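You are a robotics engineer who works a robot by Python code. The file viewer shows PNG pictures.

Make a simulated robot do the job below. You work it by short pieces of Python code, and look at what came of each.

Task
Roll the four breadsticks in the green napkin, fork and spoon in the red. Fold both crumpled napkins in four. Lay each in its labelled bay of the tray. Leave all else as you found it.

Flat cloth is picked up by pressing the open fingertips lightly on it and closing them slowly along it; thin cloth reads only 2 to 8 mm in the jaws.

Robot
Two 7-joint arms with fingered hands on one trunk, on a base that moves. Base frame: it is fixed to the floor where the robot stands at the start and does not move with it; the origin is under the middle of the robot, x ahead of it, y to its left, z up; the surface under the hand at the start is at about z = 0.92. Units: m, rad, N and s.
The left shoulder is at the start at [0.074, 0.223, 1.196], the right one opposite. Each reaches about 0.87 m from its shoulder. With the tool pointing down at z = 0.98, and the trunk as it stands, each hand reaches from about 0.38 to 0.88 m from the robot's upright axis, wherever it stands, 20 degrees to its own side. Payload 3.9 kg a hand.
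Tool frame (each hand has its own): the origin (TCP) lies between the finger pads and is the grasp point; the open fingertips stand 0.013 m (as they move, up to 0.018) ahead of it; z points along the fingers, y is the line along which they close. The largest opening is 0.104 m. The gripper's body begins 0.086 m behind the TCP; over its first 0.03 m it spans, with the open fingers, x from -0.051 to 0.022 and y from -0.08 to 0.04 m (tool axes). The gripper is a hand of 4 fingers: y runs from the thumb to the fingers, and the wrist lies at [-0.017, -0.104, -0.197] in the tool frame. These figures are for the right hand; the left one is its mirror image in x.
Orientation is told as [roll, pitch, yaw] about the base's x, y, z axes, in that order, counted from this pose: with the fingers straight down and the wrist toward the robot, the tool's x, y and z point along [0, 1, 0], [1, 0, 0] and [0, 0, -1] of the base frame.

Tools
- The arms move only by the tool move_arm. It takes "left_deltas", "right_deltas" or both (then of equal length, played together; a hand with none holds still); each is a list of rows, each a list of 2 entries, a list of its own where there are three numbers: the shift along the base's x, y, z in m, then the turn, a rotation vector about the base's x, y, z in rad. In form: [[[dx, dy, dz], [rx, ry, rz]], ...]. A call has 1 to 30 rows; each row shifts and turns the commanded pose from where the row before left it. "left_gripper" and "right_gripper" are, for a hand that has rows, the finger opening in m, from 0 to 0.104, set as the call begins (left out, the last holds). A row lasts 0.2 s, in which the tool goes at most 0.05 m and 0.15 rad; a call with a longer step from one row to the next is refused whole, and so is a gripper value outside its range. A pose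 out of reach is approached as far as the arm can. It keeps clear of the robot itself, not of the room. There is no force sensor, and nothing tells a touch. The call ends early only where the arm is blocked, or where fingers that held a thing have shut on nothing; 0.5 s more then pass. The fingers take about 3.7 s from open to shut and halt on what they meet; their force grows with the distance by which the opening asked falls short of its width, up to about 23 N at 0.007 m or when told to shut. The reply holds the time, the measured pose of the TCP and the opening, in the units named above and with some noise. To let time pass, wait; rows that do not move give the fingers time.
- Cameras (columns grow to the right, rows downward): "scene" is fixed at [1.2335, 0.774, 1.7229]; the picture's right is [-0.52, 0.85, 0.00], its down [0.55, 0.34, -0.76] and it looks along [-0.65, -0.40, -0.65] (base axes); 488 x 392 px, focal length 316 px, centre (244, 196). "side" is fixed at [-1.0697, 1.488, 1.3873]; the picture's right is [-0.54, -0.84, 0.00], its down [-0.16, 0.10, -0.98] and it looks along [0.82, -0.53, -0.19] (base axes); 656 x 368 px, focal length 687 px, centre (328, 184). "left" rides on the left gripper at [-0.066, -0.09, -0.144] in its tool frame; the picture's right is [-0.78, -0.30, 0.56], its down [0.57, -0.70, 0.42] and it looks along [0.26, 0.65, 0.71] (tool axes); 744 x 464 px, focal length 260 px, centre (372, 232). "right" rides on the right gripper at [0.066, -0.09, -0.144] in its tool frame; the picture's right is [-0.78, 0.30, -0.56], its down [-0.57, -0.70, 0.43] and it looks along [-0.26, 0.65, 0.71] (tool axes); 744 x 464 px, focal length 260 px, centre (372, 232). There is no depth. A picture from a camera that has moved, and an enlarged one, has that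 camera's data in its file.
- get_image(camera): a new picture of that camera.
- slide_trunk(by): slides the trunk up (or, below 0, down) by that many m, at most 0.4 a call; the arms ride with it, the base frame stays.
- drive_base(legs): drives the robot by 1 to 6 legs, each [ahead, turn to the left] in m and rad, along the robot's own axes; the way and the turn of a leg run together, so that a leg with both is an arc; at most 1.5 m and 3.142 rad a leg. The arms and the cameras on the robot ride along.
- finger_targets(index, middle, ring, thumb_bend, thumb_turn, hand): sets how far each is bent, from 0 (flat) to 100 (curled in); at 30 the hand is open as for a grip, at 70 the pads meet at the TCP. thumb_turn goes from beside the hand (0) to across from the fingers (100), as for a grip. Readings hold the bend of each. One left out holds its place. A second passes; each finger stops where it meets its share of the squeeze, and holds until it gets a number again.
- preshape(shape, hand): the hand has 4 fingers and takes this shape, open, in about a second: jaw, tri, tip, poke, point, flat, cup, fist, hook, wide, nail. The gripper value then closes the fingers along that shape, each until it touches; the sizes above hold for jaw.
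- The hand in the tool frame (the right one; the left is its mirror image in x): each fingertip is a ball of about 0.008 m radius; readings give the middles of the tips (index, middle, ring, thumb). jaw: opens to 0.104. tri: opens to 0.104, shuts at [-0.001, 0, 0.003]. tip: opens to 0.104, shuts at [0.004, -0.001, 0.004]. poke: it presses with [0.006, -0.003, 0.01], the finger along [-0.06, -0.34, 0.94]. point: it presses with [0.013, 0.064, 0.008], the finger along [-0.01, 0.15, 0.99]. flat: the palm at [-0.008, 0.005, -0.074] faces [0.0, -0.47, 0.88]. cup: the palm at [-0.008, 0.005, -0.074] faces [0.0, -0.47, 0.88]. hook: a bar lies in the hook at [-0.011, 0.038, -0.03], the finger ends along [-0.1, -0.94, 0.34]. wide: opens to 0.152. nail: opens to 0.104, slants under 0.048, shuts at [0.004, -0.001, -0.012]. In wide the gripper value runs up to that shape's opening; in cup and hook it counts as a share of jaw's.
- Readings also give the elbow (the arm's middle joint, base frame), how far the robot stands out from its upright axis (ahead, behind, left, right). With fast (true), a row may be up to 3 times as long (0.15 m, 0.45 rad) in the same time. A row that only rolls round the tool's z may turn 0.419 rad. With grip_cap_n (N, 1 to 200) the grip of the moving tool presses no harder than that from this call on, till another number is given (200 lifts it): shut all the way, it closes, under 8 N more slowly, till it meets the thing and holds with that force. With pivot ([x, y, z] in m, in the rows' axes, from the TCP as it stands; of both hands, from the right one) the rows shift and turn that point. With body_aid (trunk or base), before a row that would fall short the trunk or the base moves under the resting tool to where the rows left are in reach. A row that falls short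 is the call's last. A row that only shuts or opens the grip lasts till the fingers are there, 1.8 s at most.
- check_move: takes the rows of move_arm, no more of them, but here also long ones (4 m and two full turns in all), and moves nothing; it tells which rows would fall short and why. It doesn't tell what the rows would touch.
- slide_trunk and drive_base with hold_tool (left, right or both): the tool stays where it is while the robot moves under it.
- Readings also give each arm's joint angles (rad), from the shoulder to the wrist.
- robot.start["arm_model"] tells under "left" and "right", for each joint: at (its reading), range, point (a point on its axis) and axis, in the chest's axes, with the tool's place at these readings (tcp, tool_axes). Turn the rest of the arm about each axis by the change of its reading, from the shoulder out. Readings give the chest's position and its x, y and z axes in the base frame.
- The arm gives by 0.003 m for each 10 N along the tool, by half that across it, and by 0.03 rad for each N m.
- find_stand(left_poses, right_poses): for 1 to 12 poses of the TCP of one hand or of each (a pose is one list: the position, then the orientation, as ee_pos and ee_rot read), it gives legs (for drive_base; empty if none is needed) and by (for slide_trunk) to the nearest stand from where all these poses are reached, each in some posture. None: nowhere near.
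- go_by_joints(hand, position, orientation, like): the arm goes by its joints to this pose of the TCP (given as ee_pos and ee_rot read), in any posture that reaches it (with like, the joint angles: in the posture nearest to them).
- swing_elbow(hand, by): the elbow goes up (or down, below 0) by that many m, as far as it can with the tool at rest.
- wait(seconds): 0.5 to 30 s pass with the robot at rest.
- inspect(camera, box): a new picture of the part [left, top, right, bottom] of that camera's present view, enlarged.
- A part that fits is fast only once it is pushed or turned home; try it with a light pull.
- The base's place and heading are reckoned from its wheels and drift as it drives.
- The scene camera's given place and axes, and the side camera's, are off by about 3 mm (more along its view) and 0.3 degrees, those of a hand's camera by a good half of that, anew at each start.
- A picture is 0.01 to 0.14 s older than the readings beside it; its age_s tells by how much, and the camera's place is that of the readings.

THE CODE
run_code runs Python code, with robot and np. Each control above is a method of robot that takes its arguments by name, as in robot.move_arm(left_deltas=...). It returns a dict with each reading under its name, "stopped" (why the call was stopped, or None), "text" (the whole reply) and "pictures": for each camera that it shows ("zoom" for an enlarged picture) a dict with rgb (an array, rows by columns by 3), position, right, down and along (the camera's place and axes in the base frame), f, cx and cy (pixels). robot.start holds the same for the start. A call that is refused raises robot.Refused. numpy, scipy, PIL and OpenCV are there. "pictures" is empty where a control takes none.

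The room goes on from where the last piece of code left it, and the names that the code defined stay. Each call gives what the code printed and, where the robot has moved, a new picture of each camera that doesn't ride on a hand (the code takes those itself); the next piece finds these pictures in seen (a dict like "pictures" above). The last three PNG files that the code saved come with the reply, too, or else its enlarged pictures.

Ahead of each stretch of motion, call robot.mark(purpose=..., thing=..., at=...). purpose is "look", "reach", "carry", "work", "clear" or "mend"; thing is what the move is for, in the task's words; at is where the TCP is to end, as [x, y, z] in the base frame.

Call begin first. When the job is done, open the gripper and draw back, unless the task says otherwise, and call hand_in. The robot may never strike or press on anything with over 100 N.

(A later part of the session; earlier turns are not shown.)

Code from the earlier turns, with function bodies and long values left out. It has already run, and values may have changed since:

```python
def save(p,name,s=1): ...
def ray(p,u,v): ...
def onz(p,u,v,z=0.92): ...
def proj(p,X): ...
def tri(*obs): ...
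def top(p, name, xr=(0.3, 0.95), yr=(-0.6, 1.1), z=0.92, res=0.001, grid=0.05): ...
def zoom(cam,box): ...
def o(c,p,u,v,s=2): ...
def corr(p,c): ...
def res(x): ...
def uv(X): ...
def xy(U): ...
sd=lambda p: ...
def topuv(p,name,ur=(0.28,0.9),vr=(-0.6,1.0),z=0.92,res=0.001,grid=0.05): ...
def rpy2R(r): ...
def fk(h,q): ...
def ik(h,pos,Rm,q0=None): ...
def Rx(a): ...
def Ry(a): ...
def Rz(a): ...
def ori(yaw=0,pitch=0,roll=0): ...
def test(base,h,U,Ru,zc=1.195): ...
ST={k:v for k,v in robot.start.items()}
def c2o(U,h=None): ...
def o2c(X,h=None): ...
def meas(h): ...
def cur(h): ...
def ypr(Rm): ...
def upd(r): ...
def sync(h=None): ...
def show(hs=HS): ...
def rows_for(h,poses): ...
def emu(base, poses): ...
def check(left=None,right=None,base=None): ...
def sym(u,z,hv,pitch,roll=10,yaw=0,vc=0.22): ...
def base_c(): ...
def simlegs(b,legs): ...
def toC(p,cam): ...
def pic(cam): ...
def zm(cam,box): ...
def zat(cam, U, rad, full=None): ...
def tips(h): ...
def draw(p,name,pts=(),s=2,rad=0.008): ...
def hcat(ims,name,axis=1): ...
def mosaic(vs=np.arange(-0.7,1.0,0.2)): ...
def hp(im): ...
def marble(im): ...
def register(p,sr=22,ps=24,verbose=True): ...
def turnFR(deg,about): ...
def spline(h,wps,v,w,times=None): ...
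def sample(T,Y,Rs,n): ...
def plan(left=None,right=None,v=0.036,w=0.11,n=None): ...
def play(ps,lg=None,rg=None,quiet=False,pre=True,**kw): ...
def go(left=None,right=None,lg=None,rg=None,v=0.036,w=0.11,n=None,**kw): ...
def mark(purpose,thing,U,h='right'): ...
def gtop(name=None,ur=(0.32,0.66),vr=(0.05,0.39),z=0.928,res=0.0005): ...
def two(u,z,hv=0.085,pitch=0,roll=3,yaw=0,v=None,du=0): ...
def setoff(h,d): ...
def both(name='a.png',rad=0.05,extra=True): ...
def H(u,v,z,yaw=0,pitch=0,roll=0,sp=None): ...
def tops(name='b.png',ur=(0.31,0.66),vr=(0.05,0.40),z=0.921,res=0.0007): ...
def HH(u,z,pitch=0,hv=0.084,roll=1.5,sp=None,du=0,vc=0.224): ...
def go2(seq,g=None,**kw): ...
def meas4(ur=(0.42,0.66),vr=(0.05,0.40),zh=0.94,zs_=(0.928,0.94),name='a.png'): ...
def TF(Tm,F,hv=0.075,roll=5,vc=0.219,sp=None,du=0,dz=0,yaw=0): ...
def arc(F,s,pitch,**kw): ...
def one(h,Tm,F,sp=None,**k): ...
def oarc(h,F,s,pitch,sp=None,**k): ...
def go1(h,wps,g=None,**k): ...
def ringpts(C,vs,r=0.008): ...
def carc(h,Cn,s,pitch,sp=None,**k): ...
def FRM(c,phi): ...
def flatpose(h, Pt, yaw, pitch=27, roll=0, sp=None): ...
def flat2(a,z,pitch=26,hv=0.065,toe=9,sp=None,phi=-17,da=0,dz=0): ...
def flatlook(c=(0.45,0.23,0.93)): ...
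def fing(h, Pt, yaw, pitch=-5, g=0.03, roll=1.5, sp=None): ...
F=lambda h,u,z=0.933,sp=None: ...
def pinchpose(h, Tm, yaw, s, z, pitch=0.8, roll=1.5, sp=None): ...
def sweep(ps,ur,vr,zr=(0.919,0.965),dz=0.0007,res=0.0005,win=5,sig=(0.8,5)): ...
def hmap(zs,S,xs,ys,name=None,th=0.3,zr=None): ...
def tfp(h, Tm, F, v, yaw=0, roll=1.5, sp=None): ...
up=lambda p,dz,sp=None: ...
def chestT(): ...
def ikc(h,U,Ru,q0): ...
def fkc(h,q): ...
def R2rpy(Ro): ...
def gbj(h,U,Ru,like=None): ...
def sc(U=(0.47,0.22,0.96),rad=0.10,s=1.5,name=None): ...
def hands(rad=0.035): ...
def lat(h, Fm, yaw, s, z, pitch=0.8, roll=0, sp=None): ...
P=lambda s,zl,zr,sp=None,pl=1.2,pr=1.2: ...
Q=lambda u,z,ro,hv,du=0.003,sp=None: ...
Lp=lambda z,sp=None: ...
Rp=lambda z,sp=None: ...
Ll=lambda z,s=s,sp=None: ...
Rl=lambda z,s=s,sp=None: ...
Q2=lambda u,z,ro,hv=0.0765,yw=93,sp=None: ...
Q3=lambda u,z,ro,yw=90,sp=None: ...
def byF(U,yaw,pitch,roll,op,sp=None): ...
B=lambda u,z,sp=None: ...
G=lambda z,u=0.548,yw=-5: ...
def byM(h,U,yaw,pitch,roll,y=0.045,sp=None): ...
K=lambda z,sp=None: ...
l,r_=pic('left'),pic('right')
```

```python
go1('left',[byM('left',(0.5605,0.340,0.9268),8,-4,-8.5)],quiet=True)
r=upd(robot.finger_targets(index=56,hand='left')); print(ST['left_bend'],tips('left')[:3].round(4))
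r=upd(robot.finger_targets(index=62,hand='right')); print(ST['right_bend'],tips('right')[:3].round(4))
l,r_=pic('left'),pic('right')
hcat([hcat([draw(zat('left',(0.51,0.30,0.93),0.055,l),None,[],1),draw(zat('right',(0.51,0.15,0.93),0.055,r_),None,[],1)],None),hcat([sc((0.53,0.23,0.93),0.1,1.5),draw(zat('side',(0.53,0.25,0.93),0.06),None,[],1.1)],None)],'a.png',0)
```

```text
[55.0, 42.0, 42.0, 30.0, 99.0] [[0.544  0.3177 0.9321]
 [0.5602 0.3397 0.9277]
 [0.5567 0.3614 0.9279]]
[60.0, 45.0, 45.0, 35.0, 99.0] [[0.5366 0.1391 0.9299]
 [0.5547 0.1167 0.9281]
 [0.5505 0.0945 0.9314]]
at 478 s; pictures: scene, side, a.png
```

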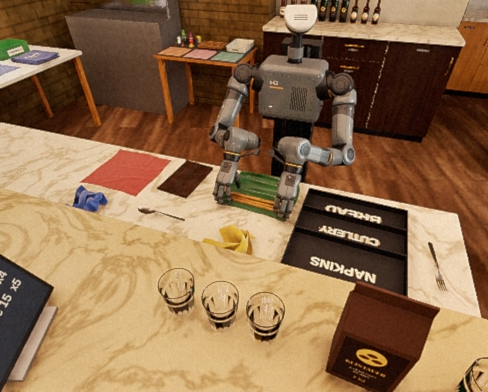

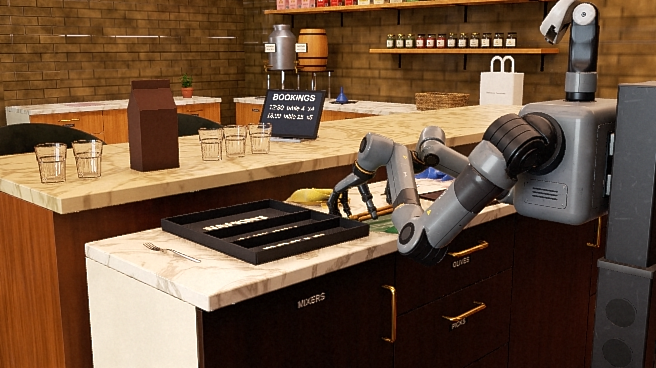

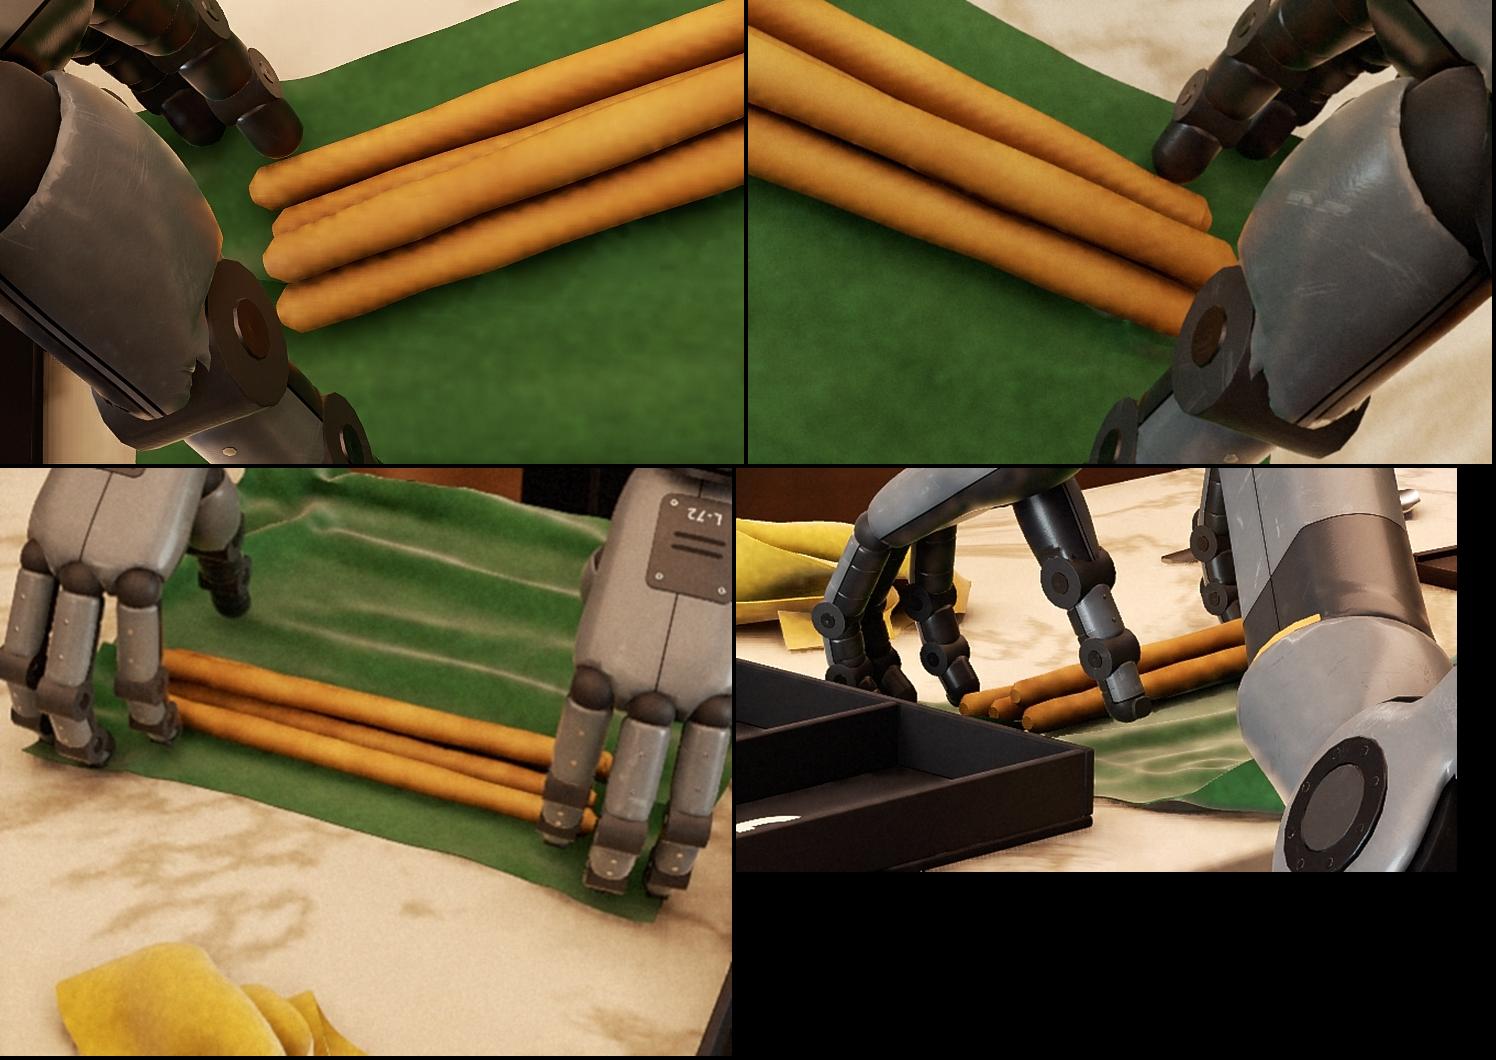

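```python
r=upd(robot.finger_targets(index=74,hand='left')); print(ST['left_bend'],tips('left')[:3].round(4))
r=upd(robot.finger_targets(index=76,hand='right')); print(ST['right_bend'],tips('right')[:3].round(4))
l,r_=pic('left'),pic('right')
hcat([hcat([draw(zat('left',(0.50,0.30,0.93),0.055,l),None,[],1),draw(zat('right',(0.50,0.15,0.93),0.055,r_),None,[],1)],None),hcat([sc((0.51,0.23,0.93),0.1,1.5),draw(zat('side',(0.51,0.25,0.93),0.06),None,[],1.1)],None)],'a.png',0)
meas4((0.44,0.60),(0.06,0.40),0.928,(0.921,0.928),'b.png')
```

```text
[73.0, 42.0, 42.0, 30.0, 99.0] [[0.5189 0.3162 0.9378]
 [0.5602 0.3397 0.9277]
 [0.5567 0.3614 0.9278]]
[76.0, 45.0, 45.0, 30.0, 99.0] [[0.5098 0.139  0.9392]
 [0.5546 0.1167 0.9281]
 [0.5504 0.0945 0.9314]]
at 482 s; pictures: scene, side, a.png, b.png
```

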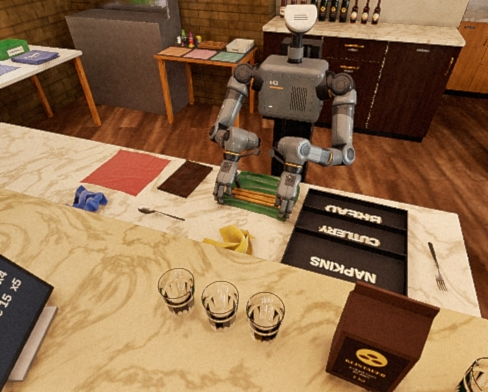

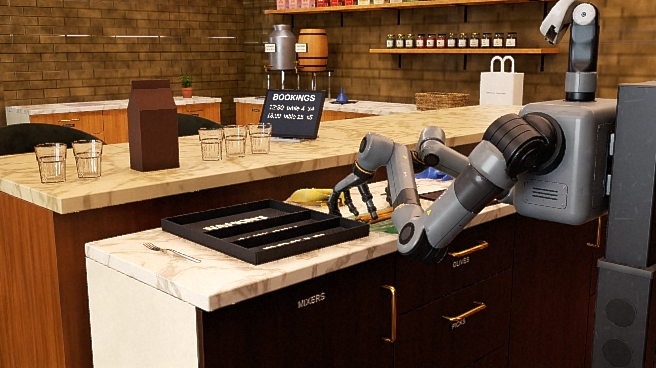

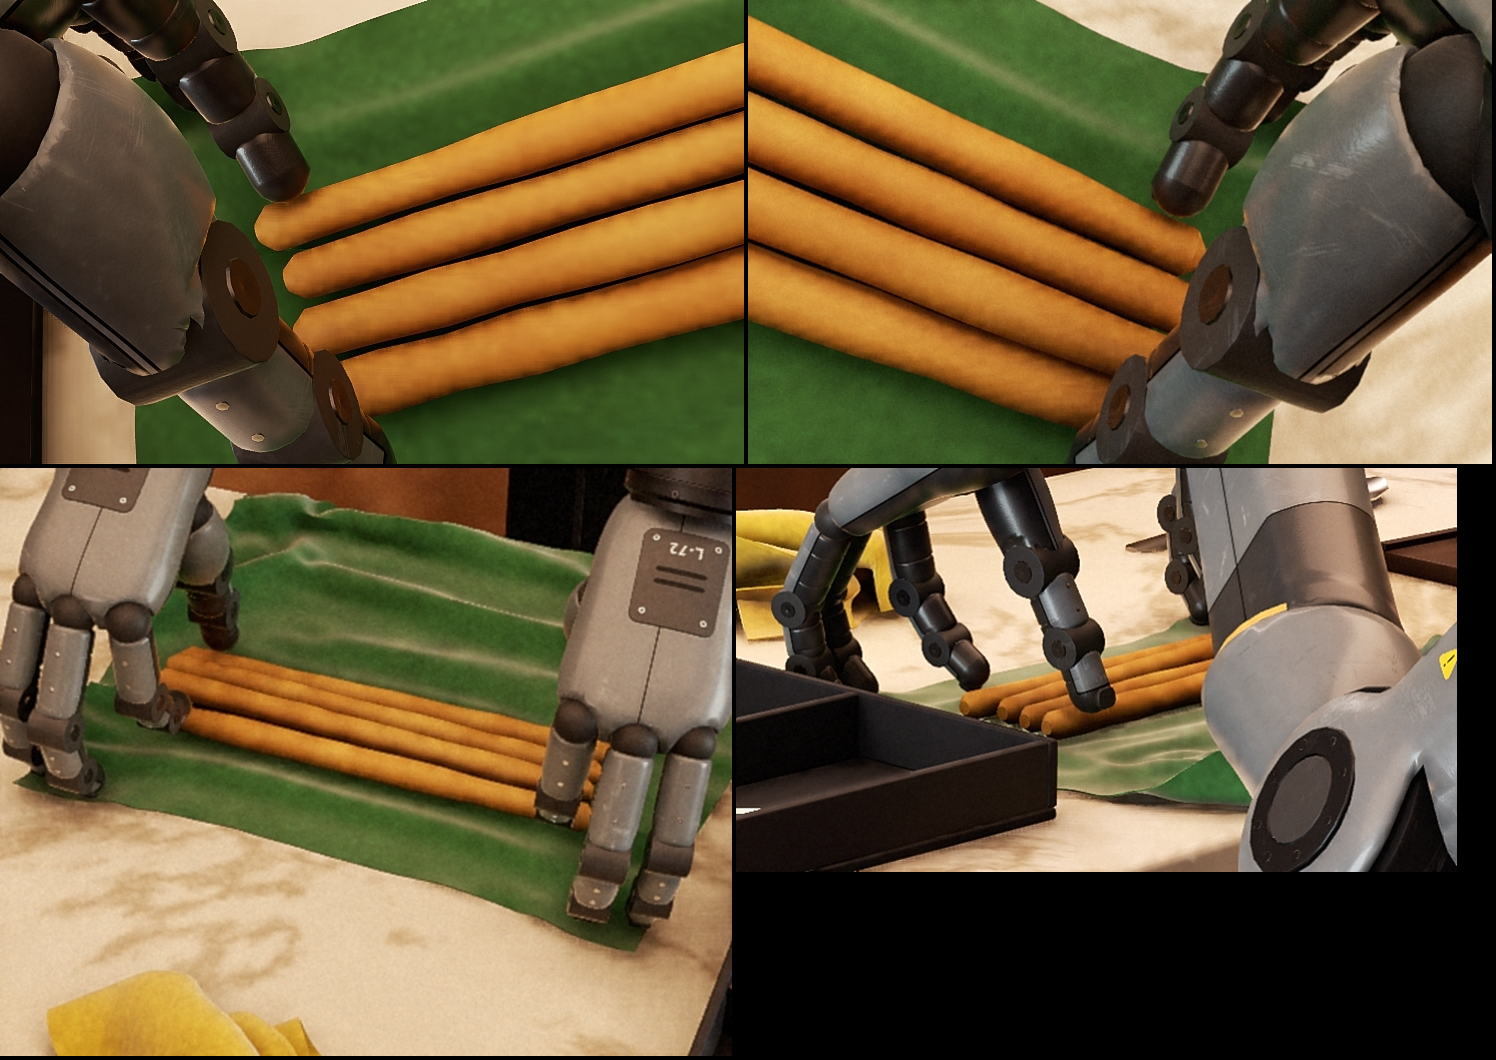

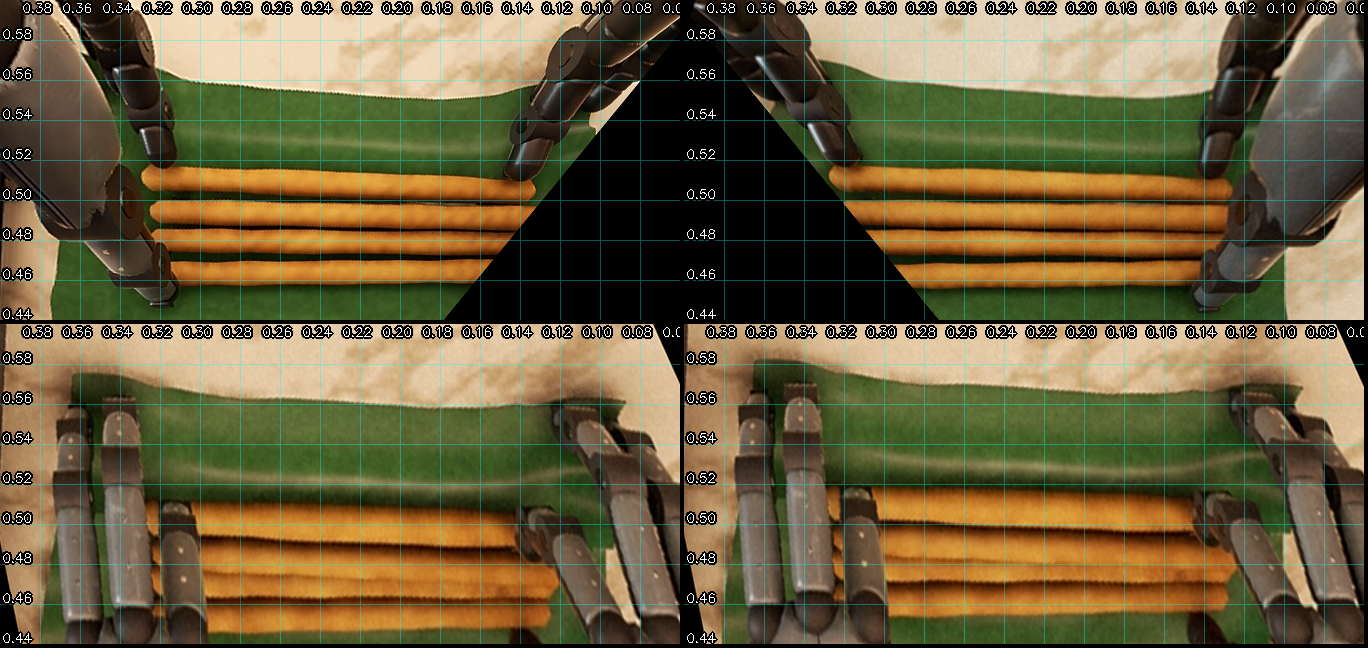

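```python
mark('reach','green napkin',(0.549,0.132,0.931))
s=0.055
FL=(0.551,0.300); FR_=(0.546,0.161)
Ll=lambda z,s=s,sp=None:lat('left',FL,-98,s,z,0.8,-4,sp)
Rl=lambda z,s=s,sp=None:lat('right',FR_,92,s,z,0.8,-4,sp)
go2([(up(cur('left'),0.03),up(cur('right'),0.03))],v=0.015,quiet=True)
seq=[(H(0.53,0.325,0.982,-35,0,-2),H(0.53,0.133,0.982,33,0,2)),(H(0.548,0.328,0.978,-75,1,2),H(0.545,0.133,0.978,72,1,-2)),(Ll(0.958),Rl(0.958))]
go2(seq,g=s-0.0165,quiet=True); show()
print(tips('left').round(4)); print(tips('right').round(4))
meas4((0.44,0.60),(0.06,0.40),0.922,(0.921,0.928),'b.png')
hcat([hands(0.05)],'a.png')
```

```text
left t=486.9 [0.5543 0.3259 0.9572] [-98.3   1.    4.3] err [-0.5 -1.3 -0.8] w 0.0388 bend [55.0, 55.0, 55.0, 56.0, 100.0] q [ 1.    0.45 -0.39  1.14  1.37 -1.62 -1.16] elb [0.24 0.52 1.09]
right t=486.9 [0.547  0.1334 0.957 ] [92.   1.1 -4.1] err [ 0.  -0.1 -1. ] w 0.039 bend [55.0, 55.0, 55.0, 55.0, 100.0] q [ 0.92  0.46 -0.38  1.29  1.32 -1.58 -1.  ] elb [ 0.23 -0.07  1.07]
[[0.5415 0.3003 0.9527]
 [0.5618 0.2969 0.9549]
 [0.5816 0.2927 0.9599]
 [0.5585 0.3541 0.9537]]
[[0.5373 0.1605 0.9525]
 [0.5573 0.1608 0.9548]
 [0.5775 0.1616 0.9603]
 [0.5485 0.105  0.9534]]
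at 487 s; pictures: scene, side, b.png, a.png
```

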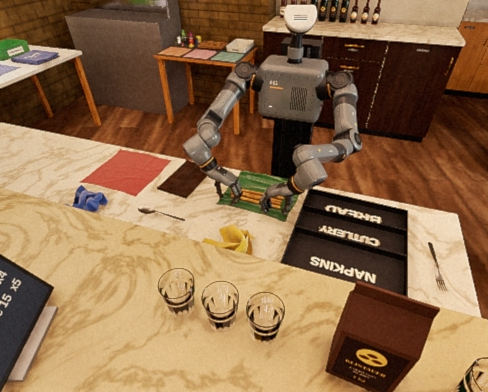

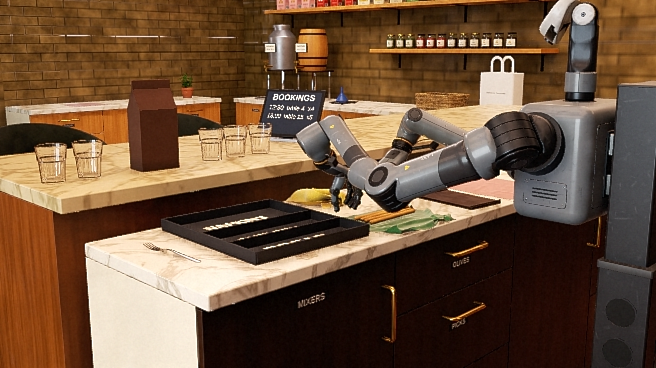

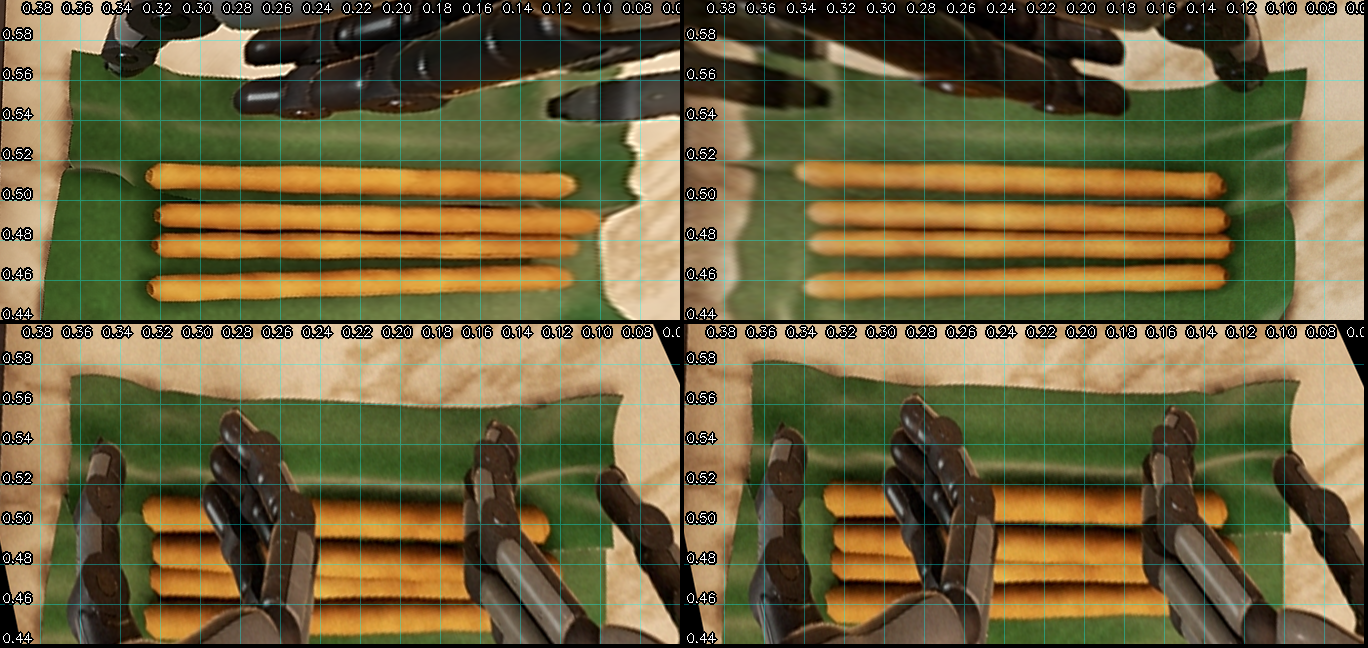

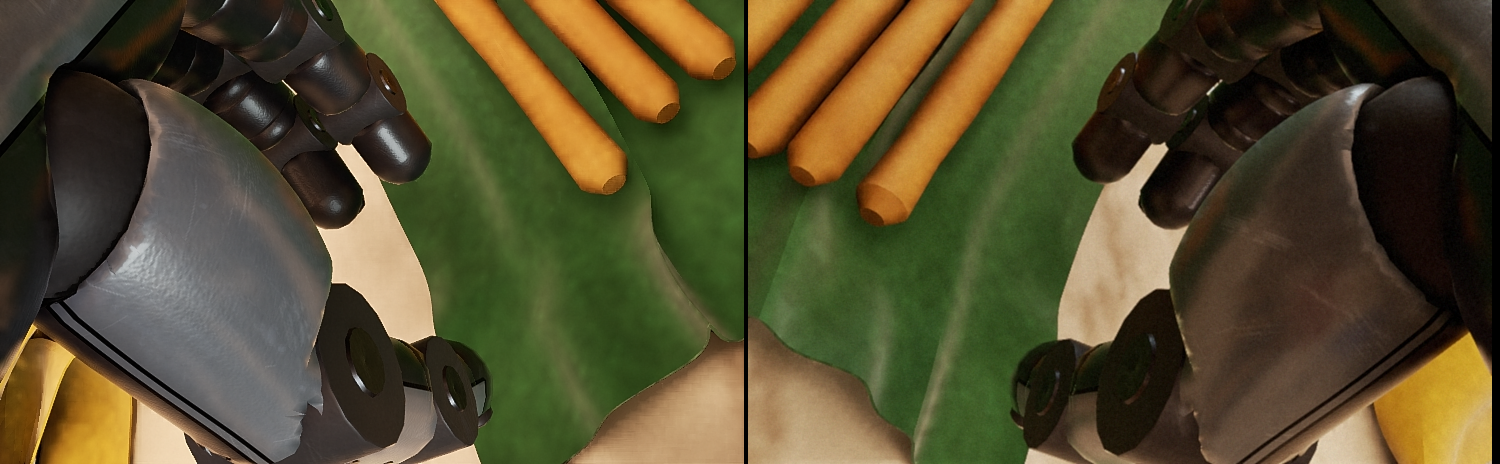

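```python
FL=(0.555,0.301); FR_=(0.550,0.160)
go2([(Ll(0.945),Rl(0.945)),(Ll(0.9315),Rl(0.931))],v=0.009,quiet=True); show()
print(tips('left').round(4)); print(tips('right').round(4))
hcat([hands(0.045)],'a.png')
```

```text
left t=488.0 [0.5583 0.3272 0.9358] [-98.1   0.8   4.5] err [-0.6 -1.   4.3] w 0.0393 bend [55.0, 55.0, 55.0, 55.0, 100.0] q [ 1.    0.43 -0.41  1.09  1.36 -1.59 -1.21] elb [0.24 0.52 1.08]
right t=488.0 [0.5499 0.1322 0.9328] [91.9  1.  -4.3] err [-1.1 -0.3  1.8] w 0.039 bend [55.0, 55.0, 55.0, 55.0, 100.0] q [ 0.91  0.44 -0.39  1.24  1.3  -1.54 -1.04] elb [ 0.22 -0.06  1.06]
[[0.5456 0.3016 0.9312]
 [0.5659 0.2982 0.9335]
 [0.5857 0.2941 0.9385]
 [0.5624 0.3554 0.9324]]
[[0.5402 0.1593 0.9282]
 [0.5602 0.1595 0.9306]
 [0.5804 0.1602 0.9361]
 [0.5513 0.1038 0.9292]]
at 488 s; pictures: scene, side, a.png
```

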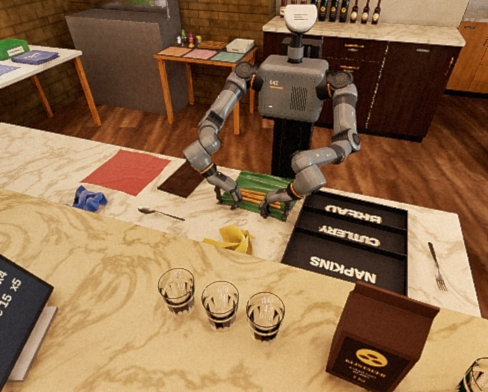

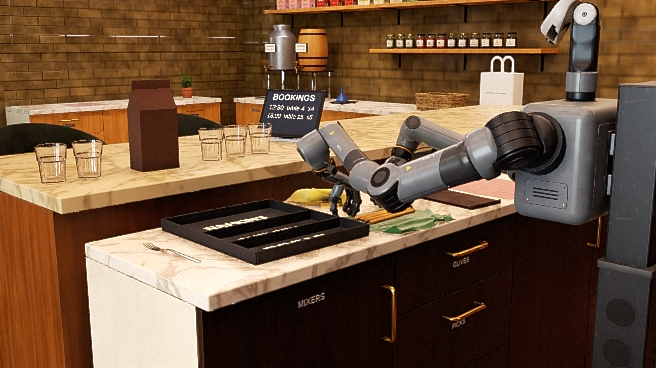

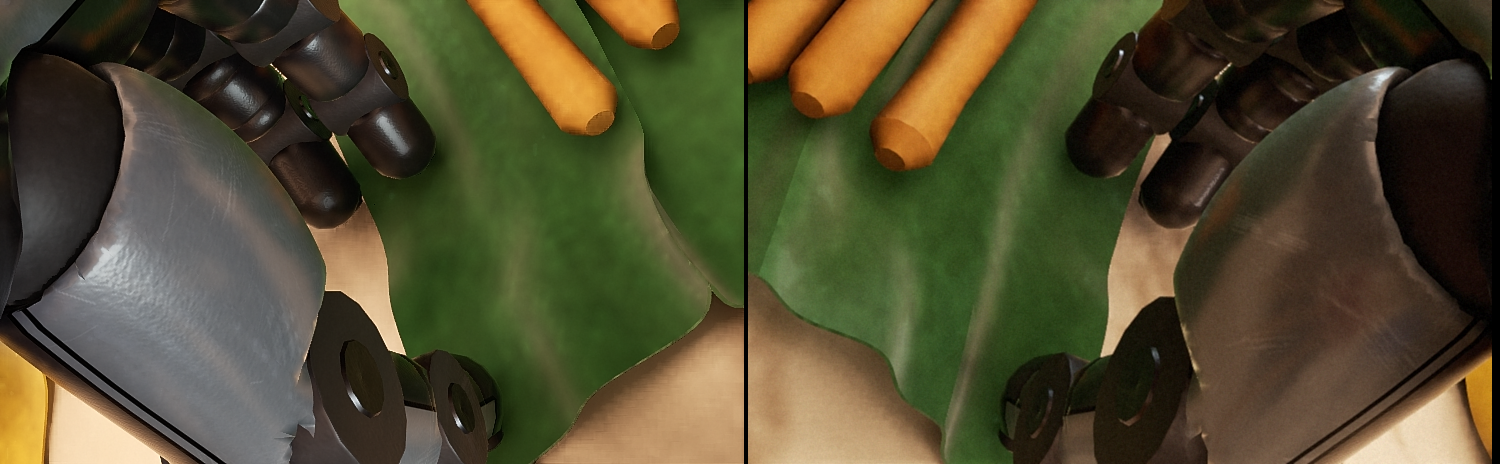

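```python
go2([(Ll(0.9325,0.024),Rl(0.930,0.024))],g=0.0,n=7,grip_cap_n=20,quiet=True); show()
print(tips('left').round(4)); print(tips('right').round(4))
hcat([hands(0.045),hcat([sc((0.53,0.235,0.94),0.10,1.5),draw(zat('side',(0.53,0.235,0.93),0.06),None,[],1.1)],None)],'a.png',0)
```

```text
left t=489.9 [0.5548 0.3106 0.9359] [-98.1   1.2   4.4] err [-1.8 -2.3  3.4] w 0.0 bend [70.0, 71.0, 72.0, 68.0, 100.0] q [ 1.    0.41 -0.42  1.1   1.35 -1.58 -1.18] elb [0.24 0.51 1.08]
right t=489.9 [0.5494 0.1476 0.9332] [91.7  1.  -4.3] err [-1.  -0.4  3.2] w 0.0 bend [68.0, 71.0, 72.0, 70.0, 100.0] q [ 0.92  0.42 -0.41  1.24  1.29 -1.53 -1.02] elb [ 0.23 -0.05  1.06]
[[0.5479 0.3065 0.9308]
 [0.5652 0.3044 0.9328]
 [0.583  0.3055 0.938 ]
 [0.5571 0.3219 0.9324]]
[[0.5428 0.154  0.9277]
 [0.5608 0.1496 0.9289]
 [0.5776 0.1494 0.9342]
 [0.5512 0.1355 0.9288]]
at 490 s; pictures: scene, side, a.png
```

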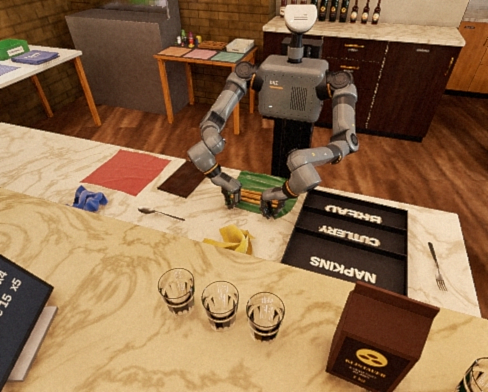

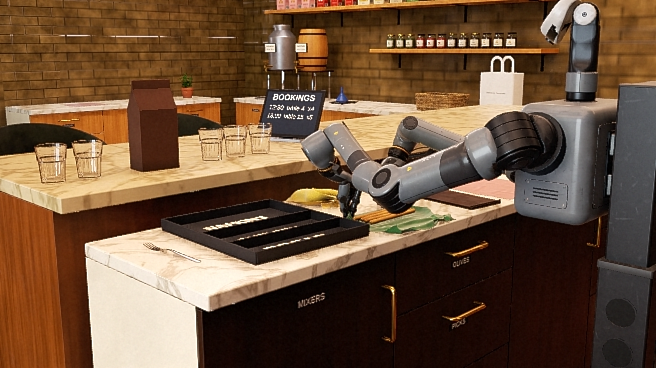

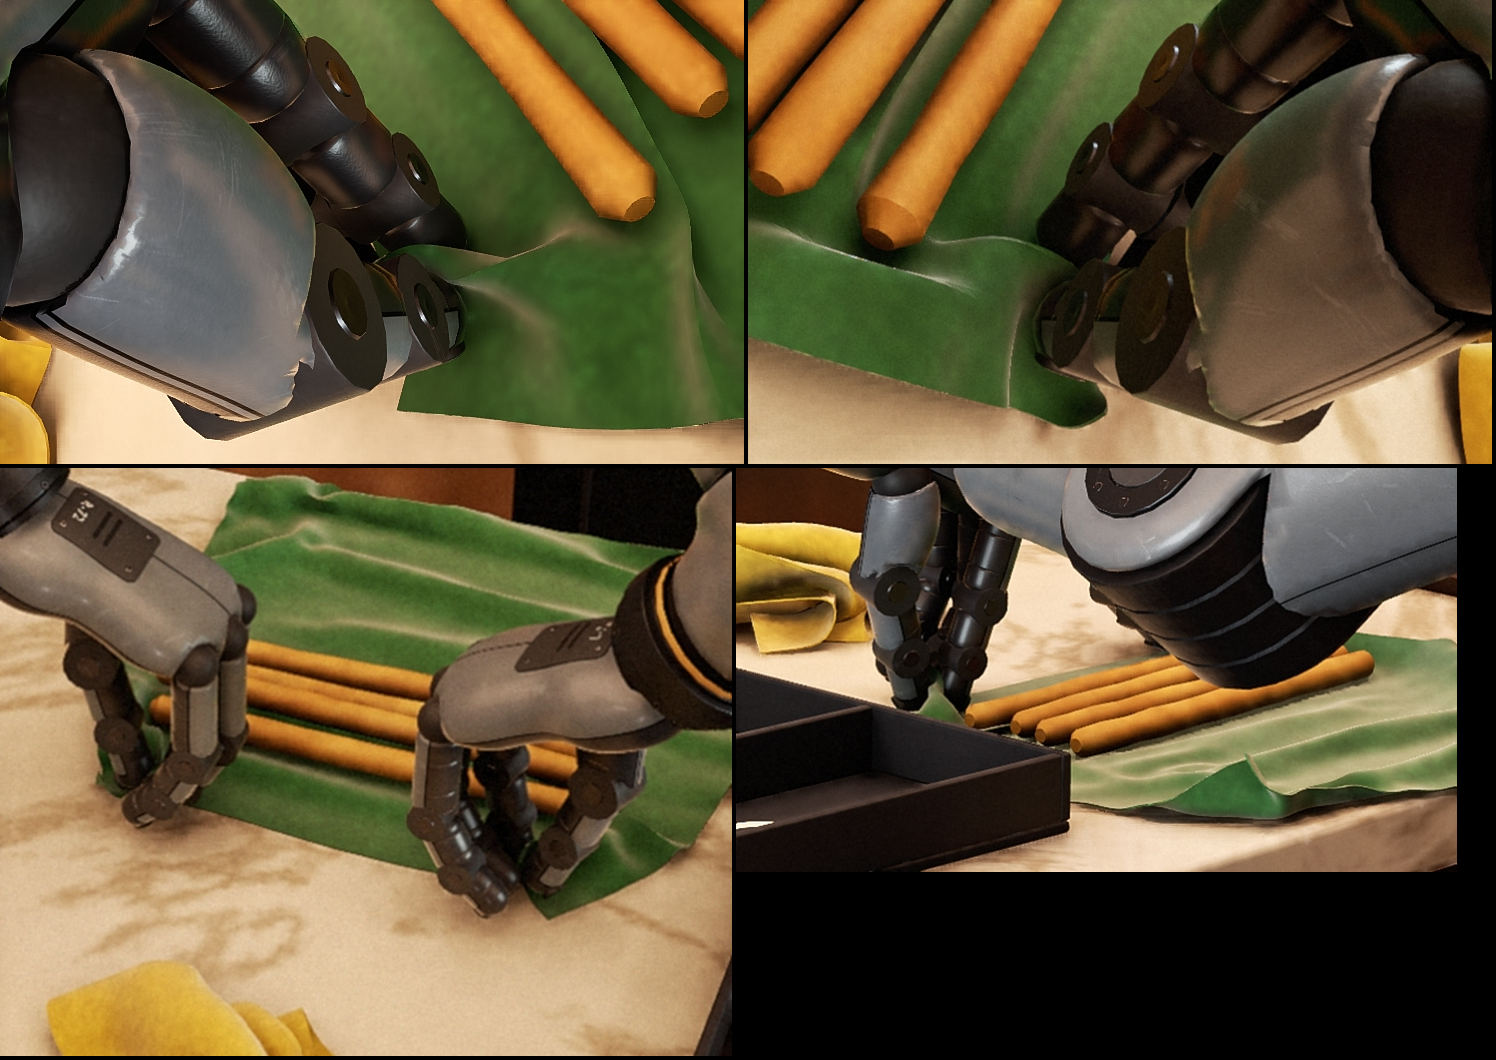

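```python
mark('work','green napkin',(0.468,0.146,0.954))
Q4=lambda u,z,ro,hv=0.083,du=0.002,dz=0.002,yw=91,sp=None:(H(u+du,0.230+hv,z+dz,-yw,1,ro,sp),H(u-du,0.230-hv,z,yw,1,-ro,sp))
go2([Q4(0.548,0.95,8,0.083,0.003,0.003,94),Q4(0.527,0.966,22,0.084),Q4(0.498,0.965,38,0.085,0.001),Q4(0.472,0.956,50,0.086,0.0)],v=0.013,quiet=True); show()
both('a.png',0.06)
```

```text
left t=492.4 [0.471  0.3156 0.9573] [-91.2   1.2  50.1] err [-1.  -0.4 -0.7] w 0.0 bend [68.0, 72.0, 72.0, 70.0, 100.0] q [ 0.23  0.59 -0.42  2.19  0.73 -0.99 -1.09] elb [0.06 0.6  0.96]
right t=492.4 [0.4716 0.1439 0.9555] [ 91.1   1.1 -49.8] err [-0.4 -0.1 -0.5] w 0.0 bend [69.0, 71.0, 72.0, 70.0, 100.0] q [ 0.24  0.58 -0.44  2.19  0.69 -1.   -1.06] elb [ 0.06 -0.14  0.96]
at 493 s; pictures: scene, side, a.png, b.png
```

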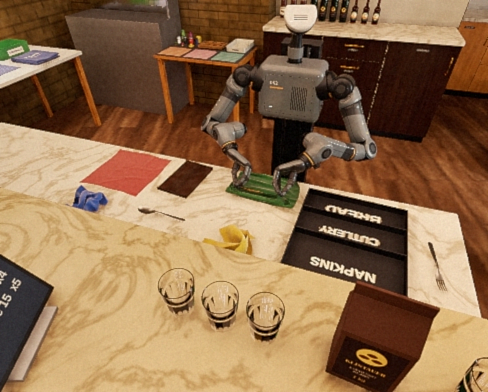

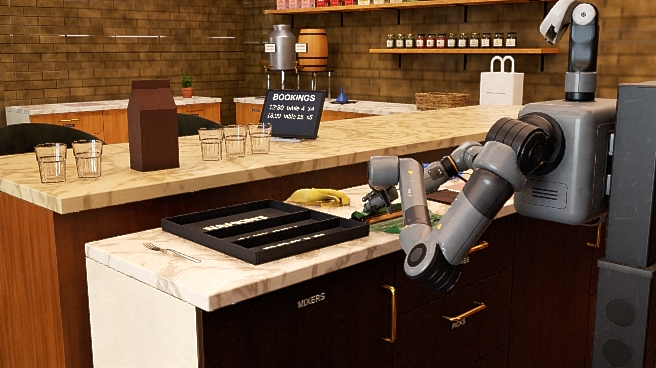

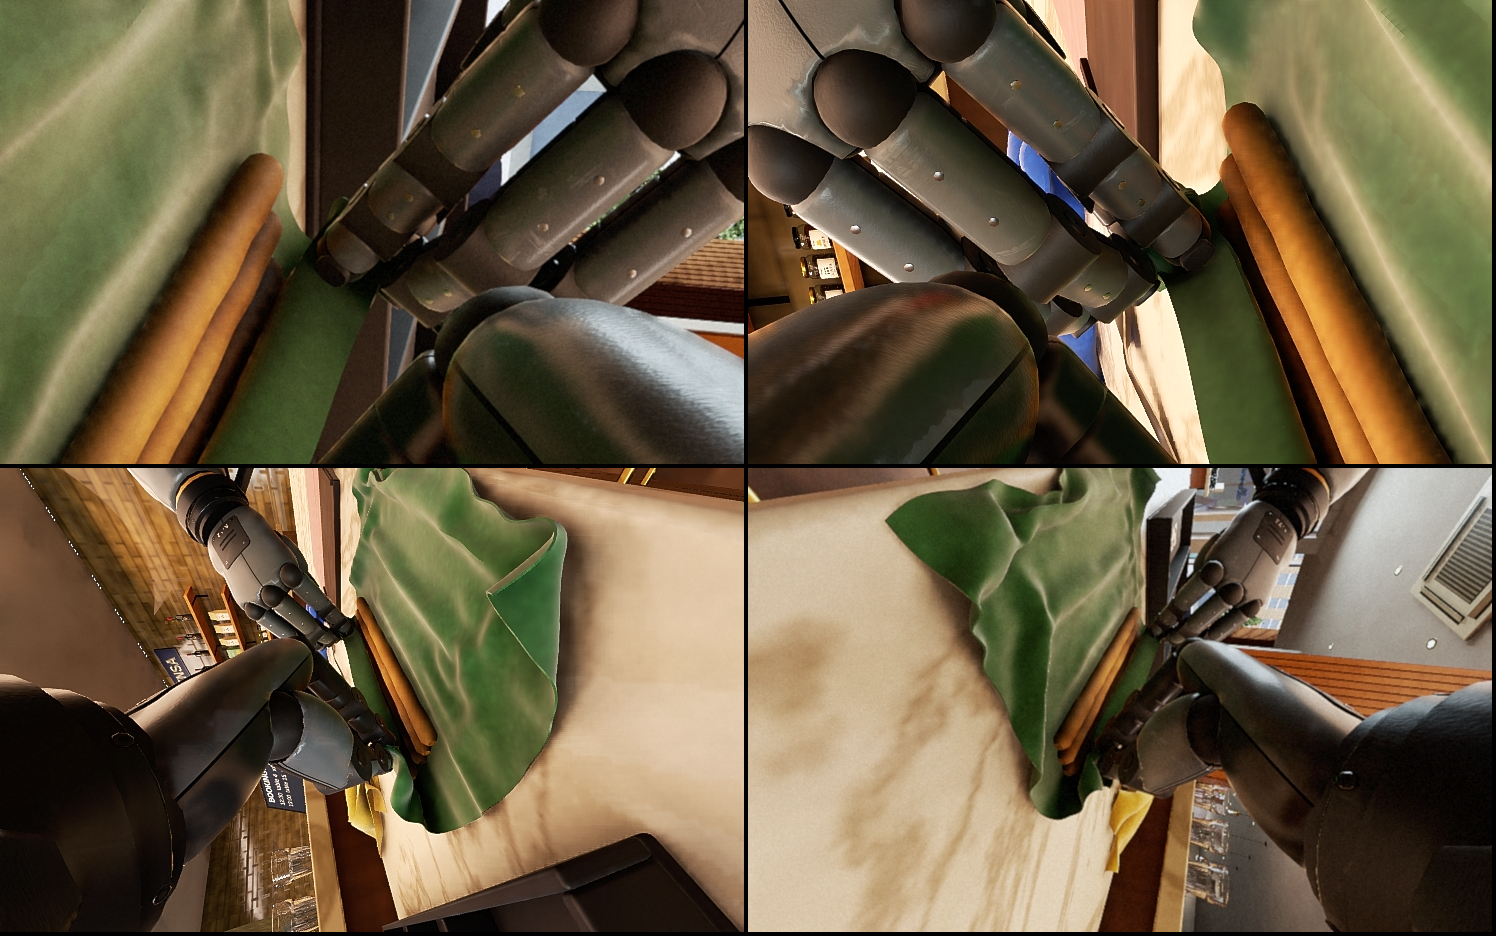

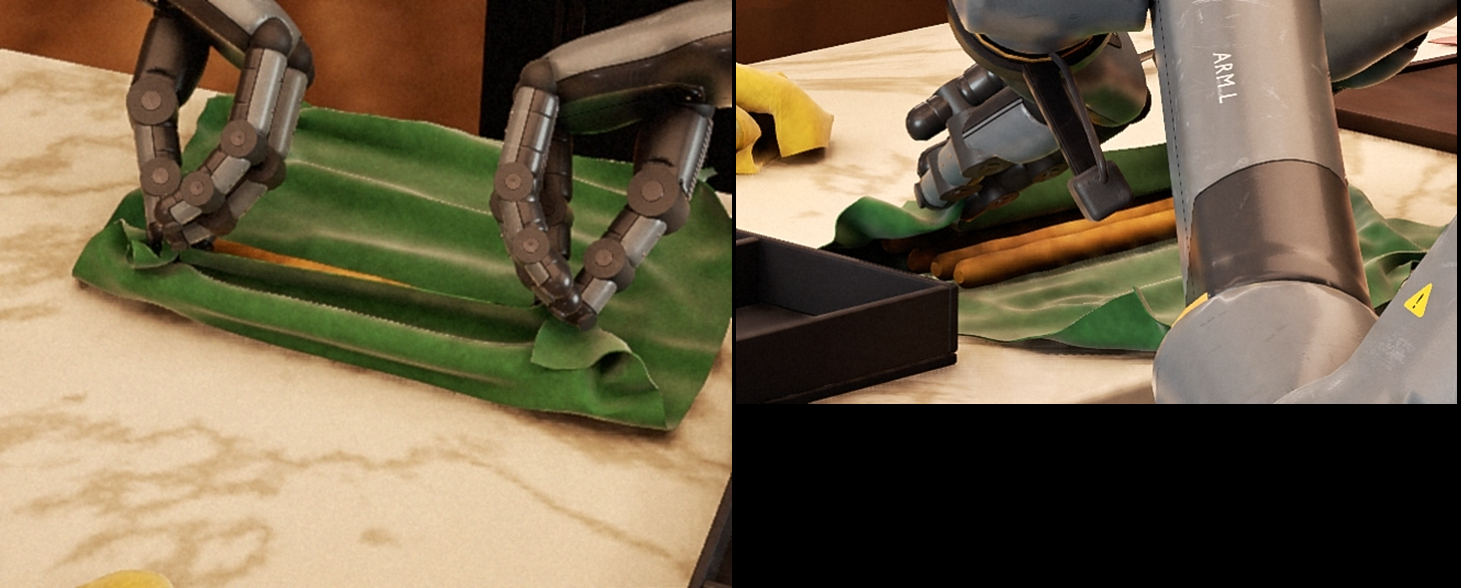

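```python
meas4((0.40,0.54),(0.06,0.40),0.9275,(0.921,0.94),'a.png')
l,r_=pic('left'),pic('right')
hcat([draw(zat('left',(0.46,0.32,0.935),0.04,l),None,[],1),draw(zat('right',(0.46,0.135,0.935),0.04,r_),None,[],1)],'b.png')
print(tips('left').round(4)); print(tips('right').round(4), l['position'], r_['position'])
```

```text
[[0.4702 0.3106 0.9493]
 [0.4802 0.3184 0.9632]
 [0.4895 0.3146 0.9793]
 [0.4738 0.3232 0.9562]]
[[0.4694 0.1479 0.9473]
 [0.4819 0.144  0.9612]
 [0.4905 0.1444 0.9777]
 [0.4752 0.1354 0.954 ]] [0.3213 0.4099 0.9963] [0.3214 0.051  0.9972]
at 497 s; pictures: a.png, b.png
```

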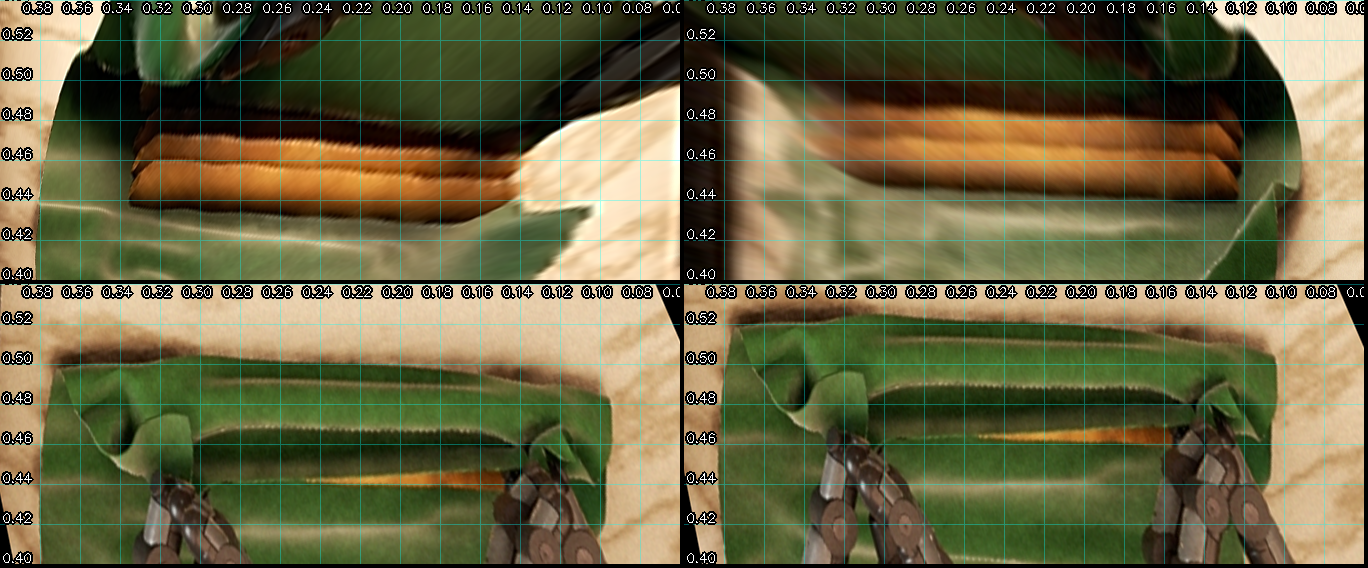

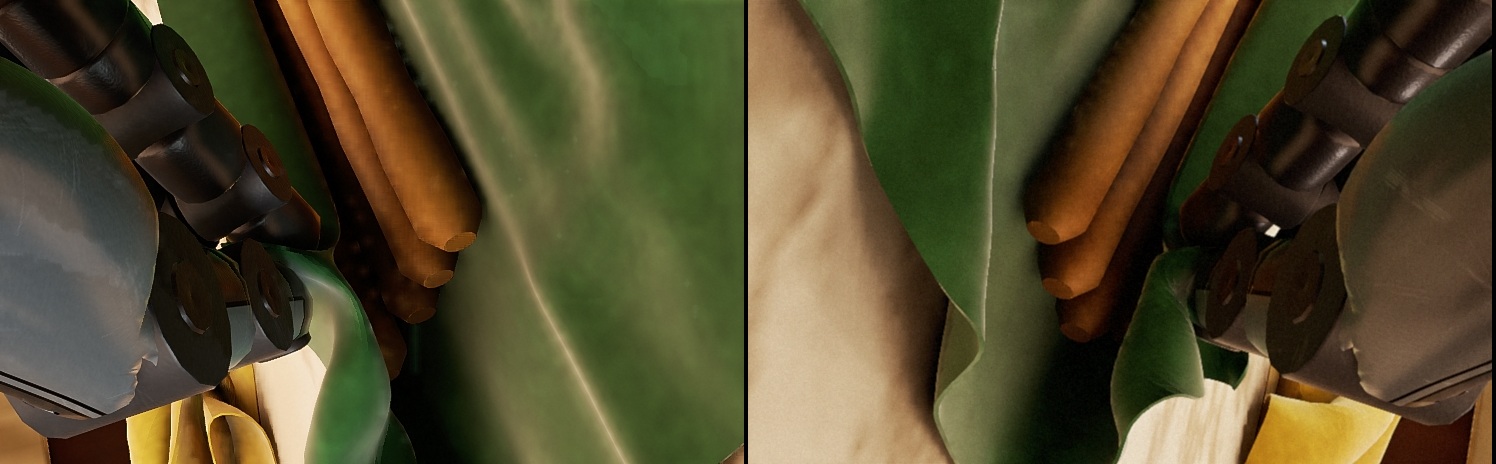

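```python
go2([Q4(0.461,0.958,57,0.087,0.0)],v=0.008,quiet=True)
mark('clear','green napkin',(0.42,0.135,1.0))
go2([Q4(0.459,0.958,57,0.087,0.0)],g=0.03,n=4,quiet=True)
go2([Q4(0.447,0.978,52,0.089,0.0),Q4(0.42,1.0,30,0.093,0.0),Q4(0.385,0.995,8,0.098,0.0)],g=0.0385,v=0.025,quiet=True); show()
meas4((0.30,0.54),(0.06,0.40),0.922,(0.921,0.935),'a.png')
l,r_=pic('left'),pic('right')
hcat([hcat([draw(zat('left',(0.46,0.30,0.935),0.06,l),None,[],1),draw(zat('right',(0.46,0.16,0.935),0.06,r_),None,[],1)],None),hcat([sc((0.45,0.235,0.93),0.10,1.5),draw(zat('side',(0.46,0.235,0.93),0.06),None,[],1.1)],None)],'b.png',0)
```

```text
left t=505.9 [0.3848 0.3279 0.9968] [-91.1   1.2   8.5] err [-0.2 -0.1 -0.2] w 0.0391 bend [55.0, 55.0, 55.0, 54.0, 100.0] q [ 0.49  0.62 -0.24  2.16  1.32 -1.66 -0.65] elb [0.13 0.6  1.  ]
right t=505.9 [0.3849 0.1318 0.9938] [91.1  1.  -8.1] err [-0.1 -0.2 -1.2] w 0.0372 bend [55.0, 55.0, 55.0, 56.0, 100.0] q [ 0.5   0.61 -0.26  2.16  1.3  -1.66 -0.62] elb [ 0.13 -0.14  1.  ]
at 506 s; pictures: scene, side, a.png, b.png
```

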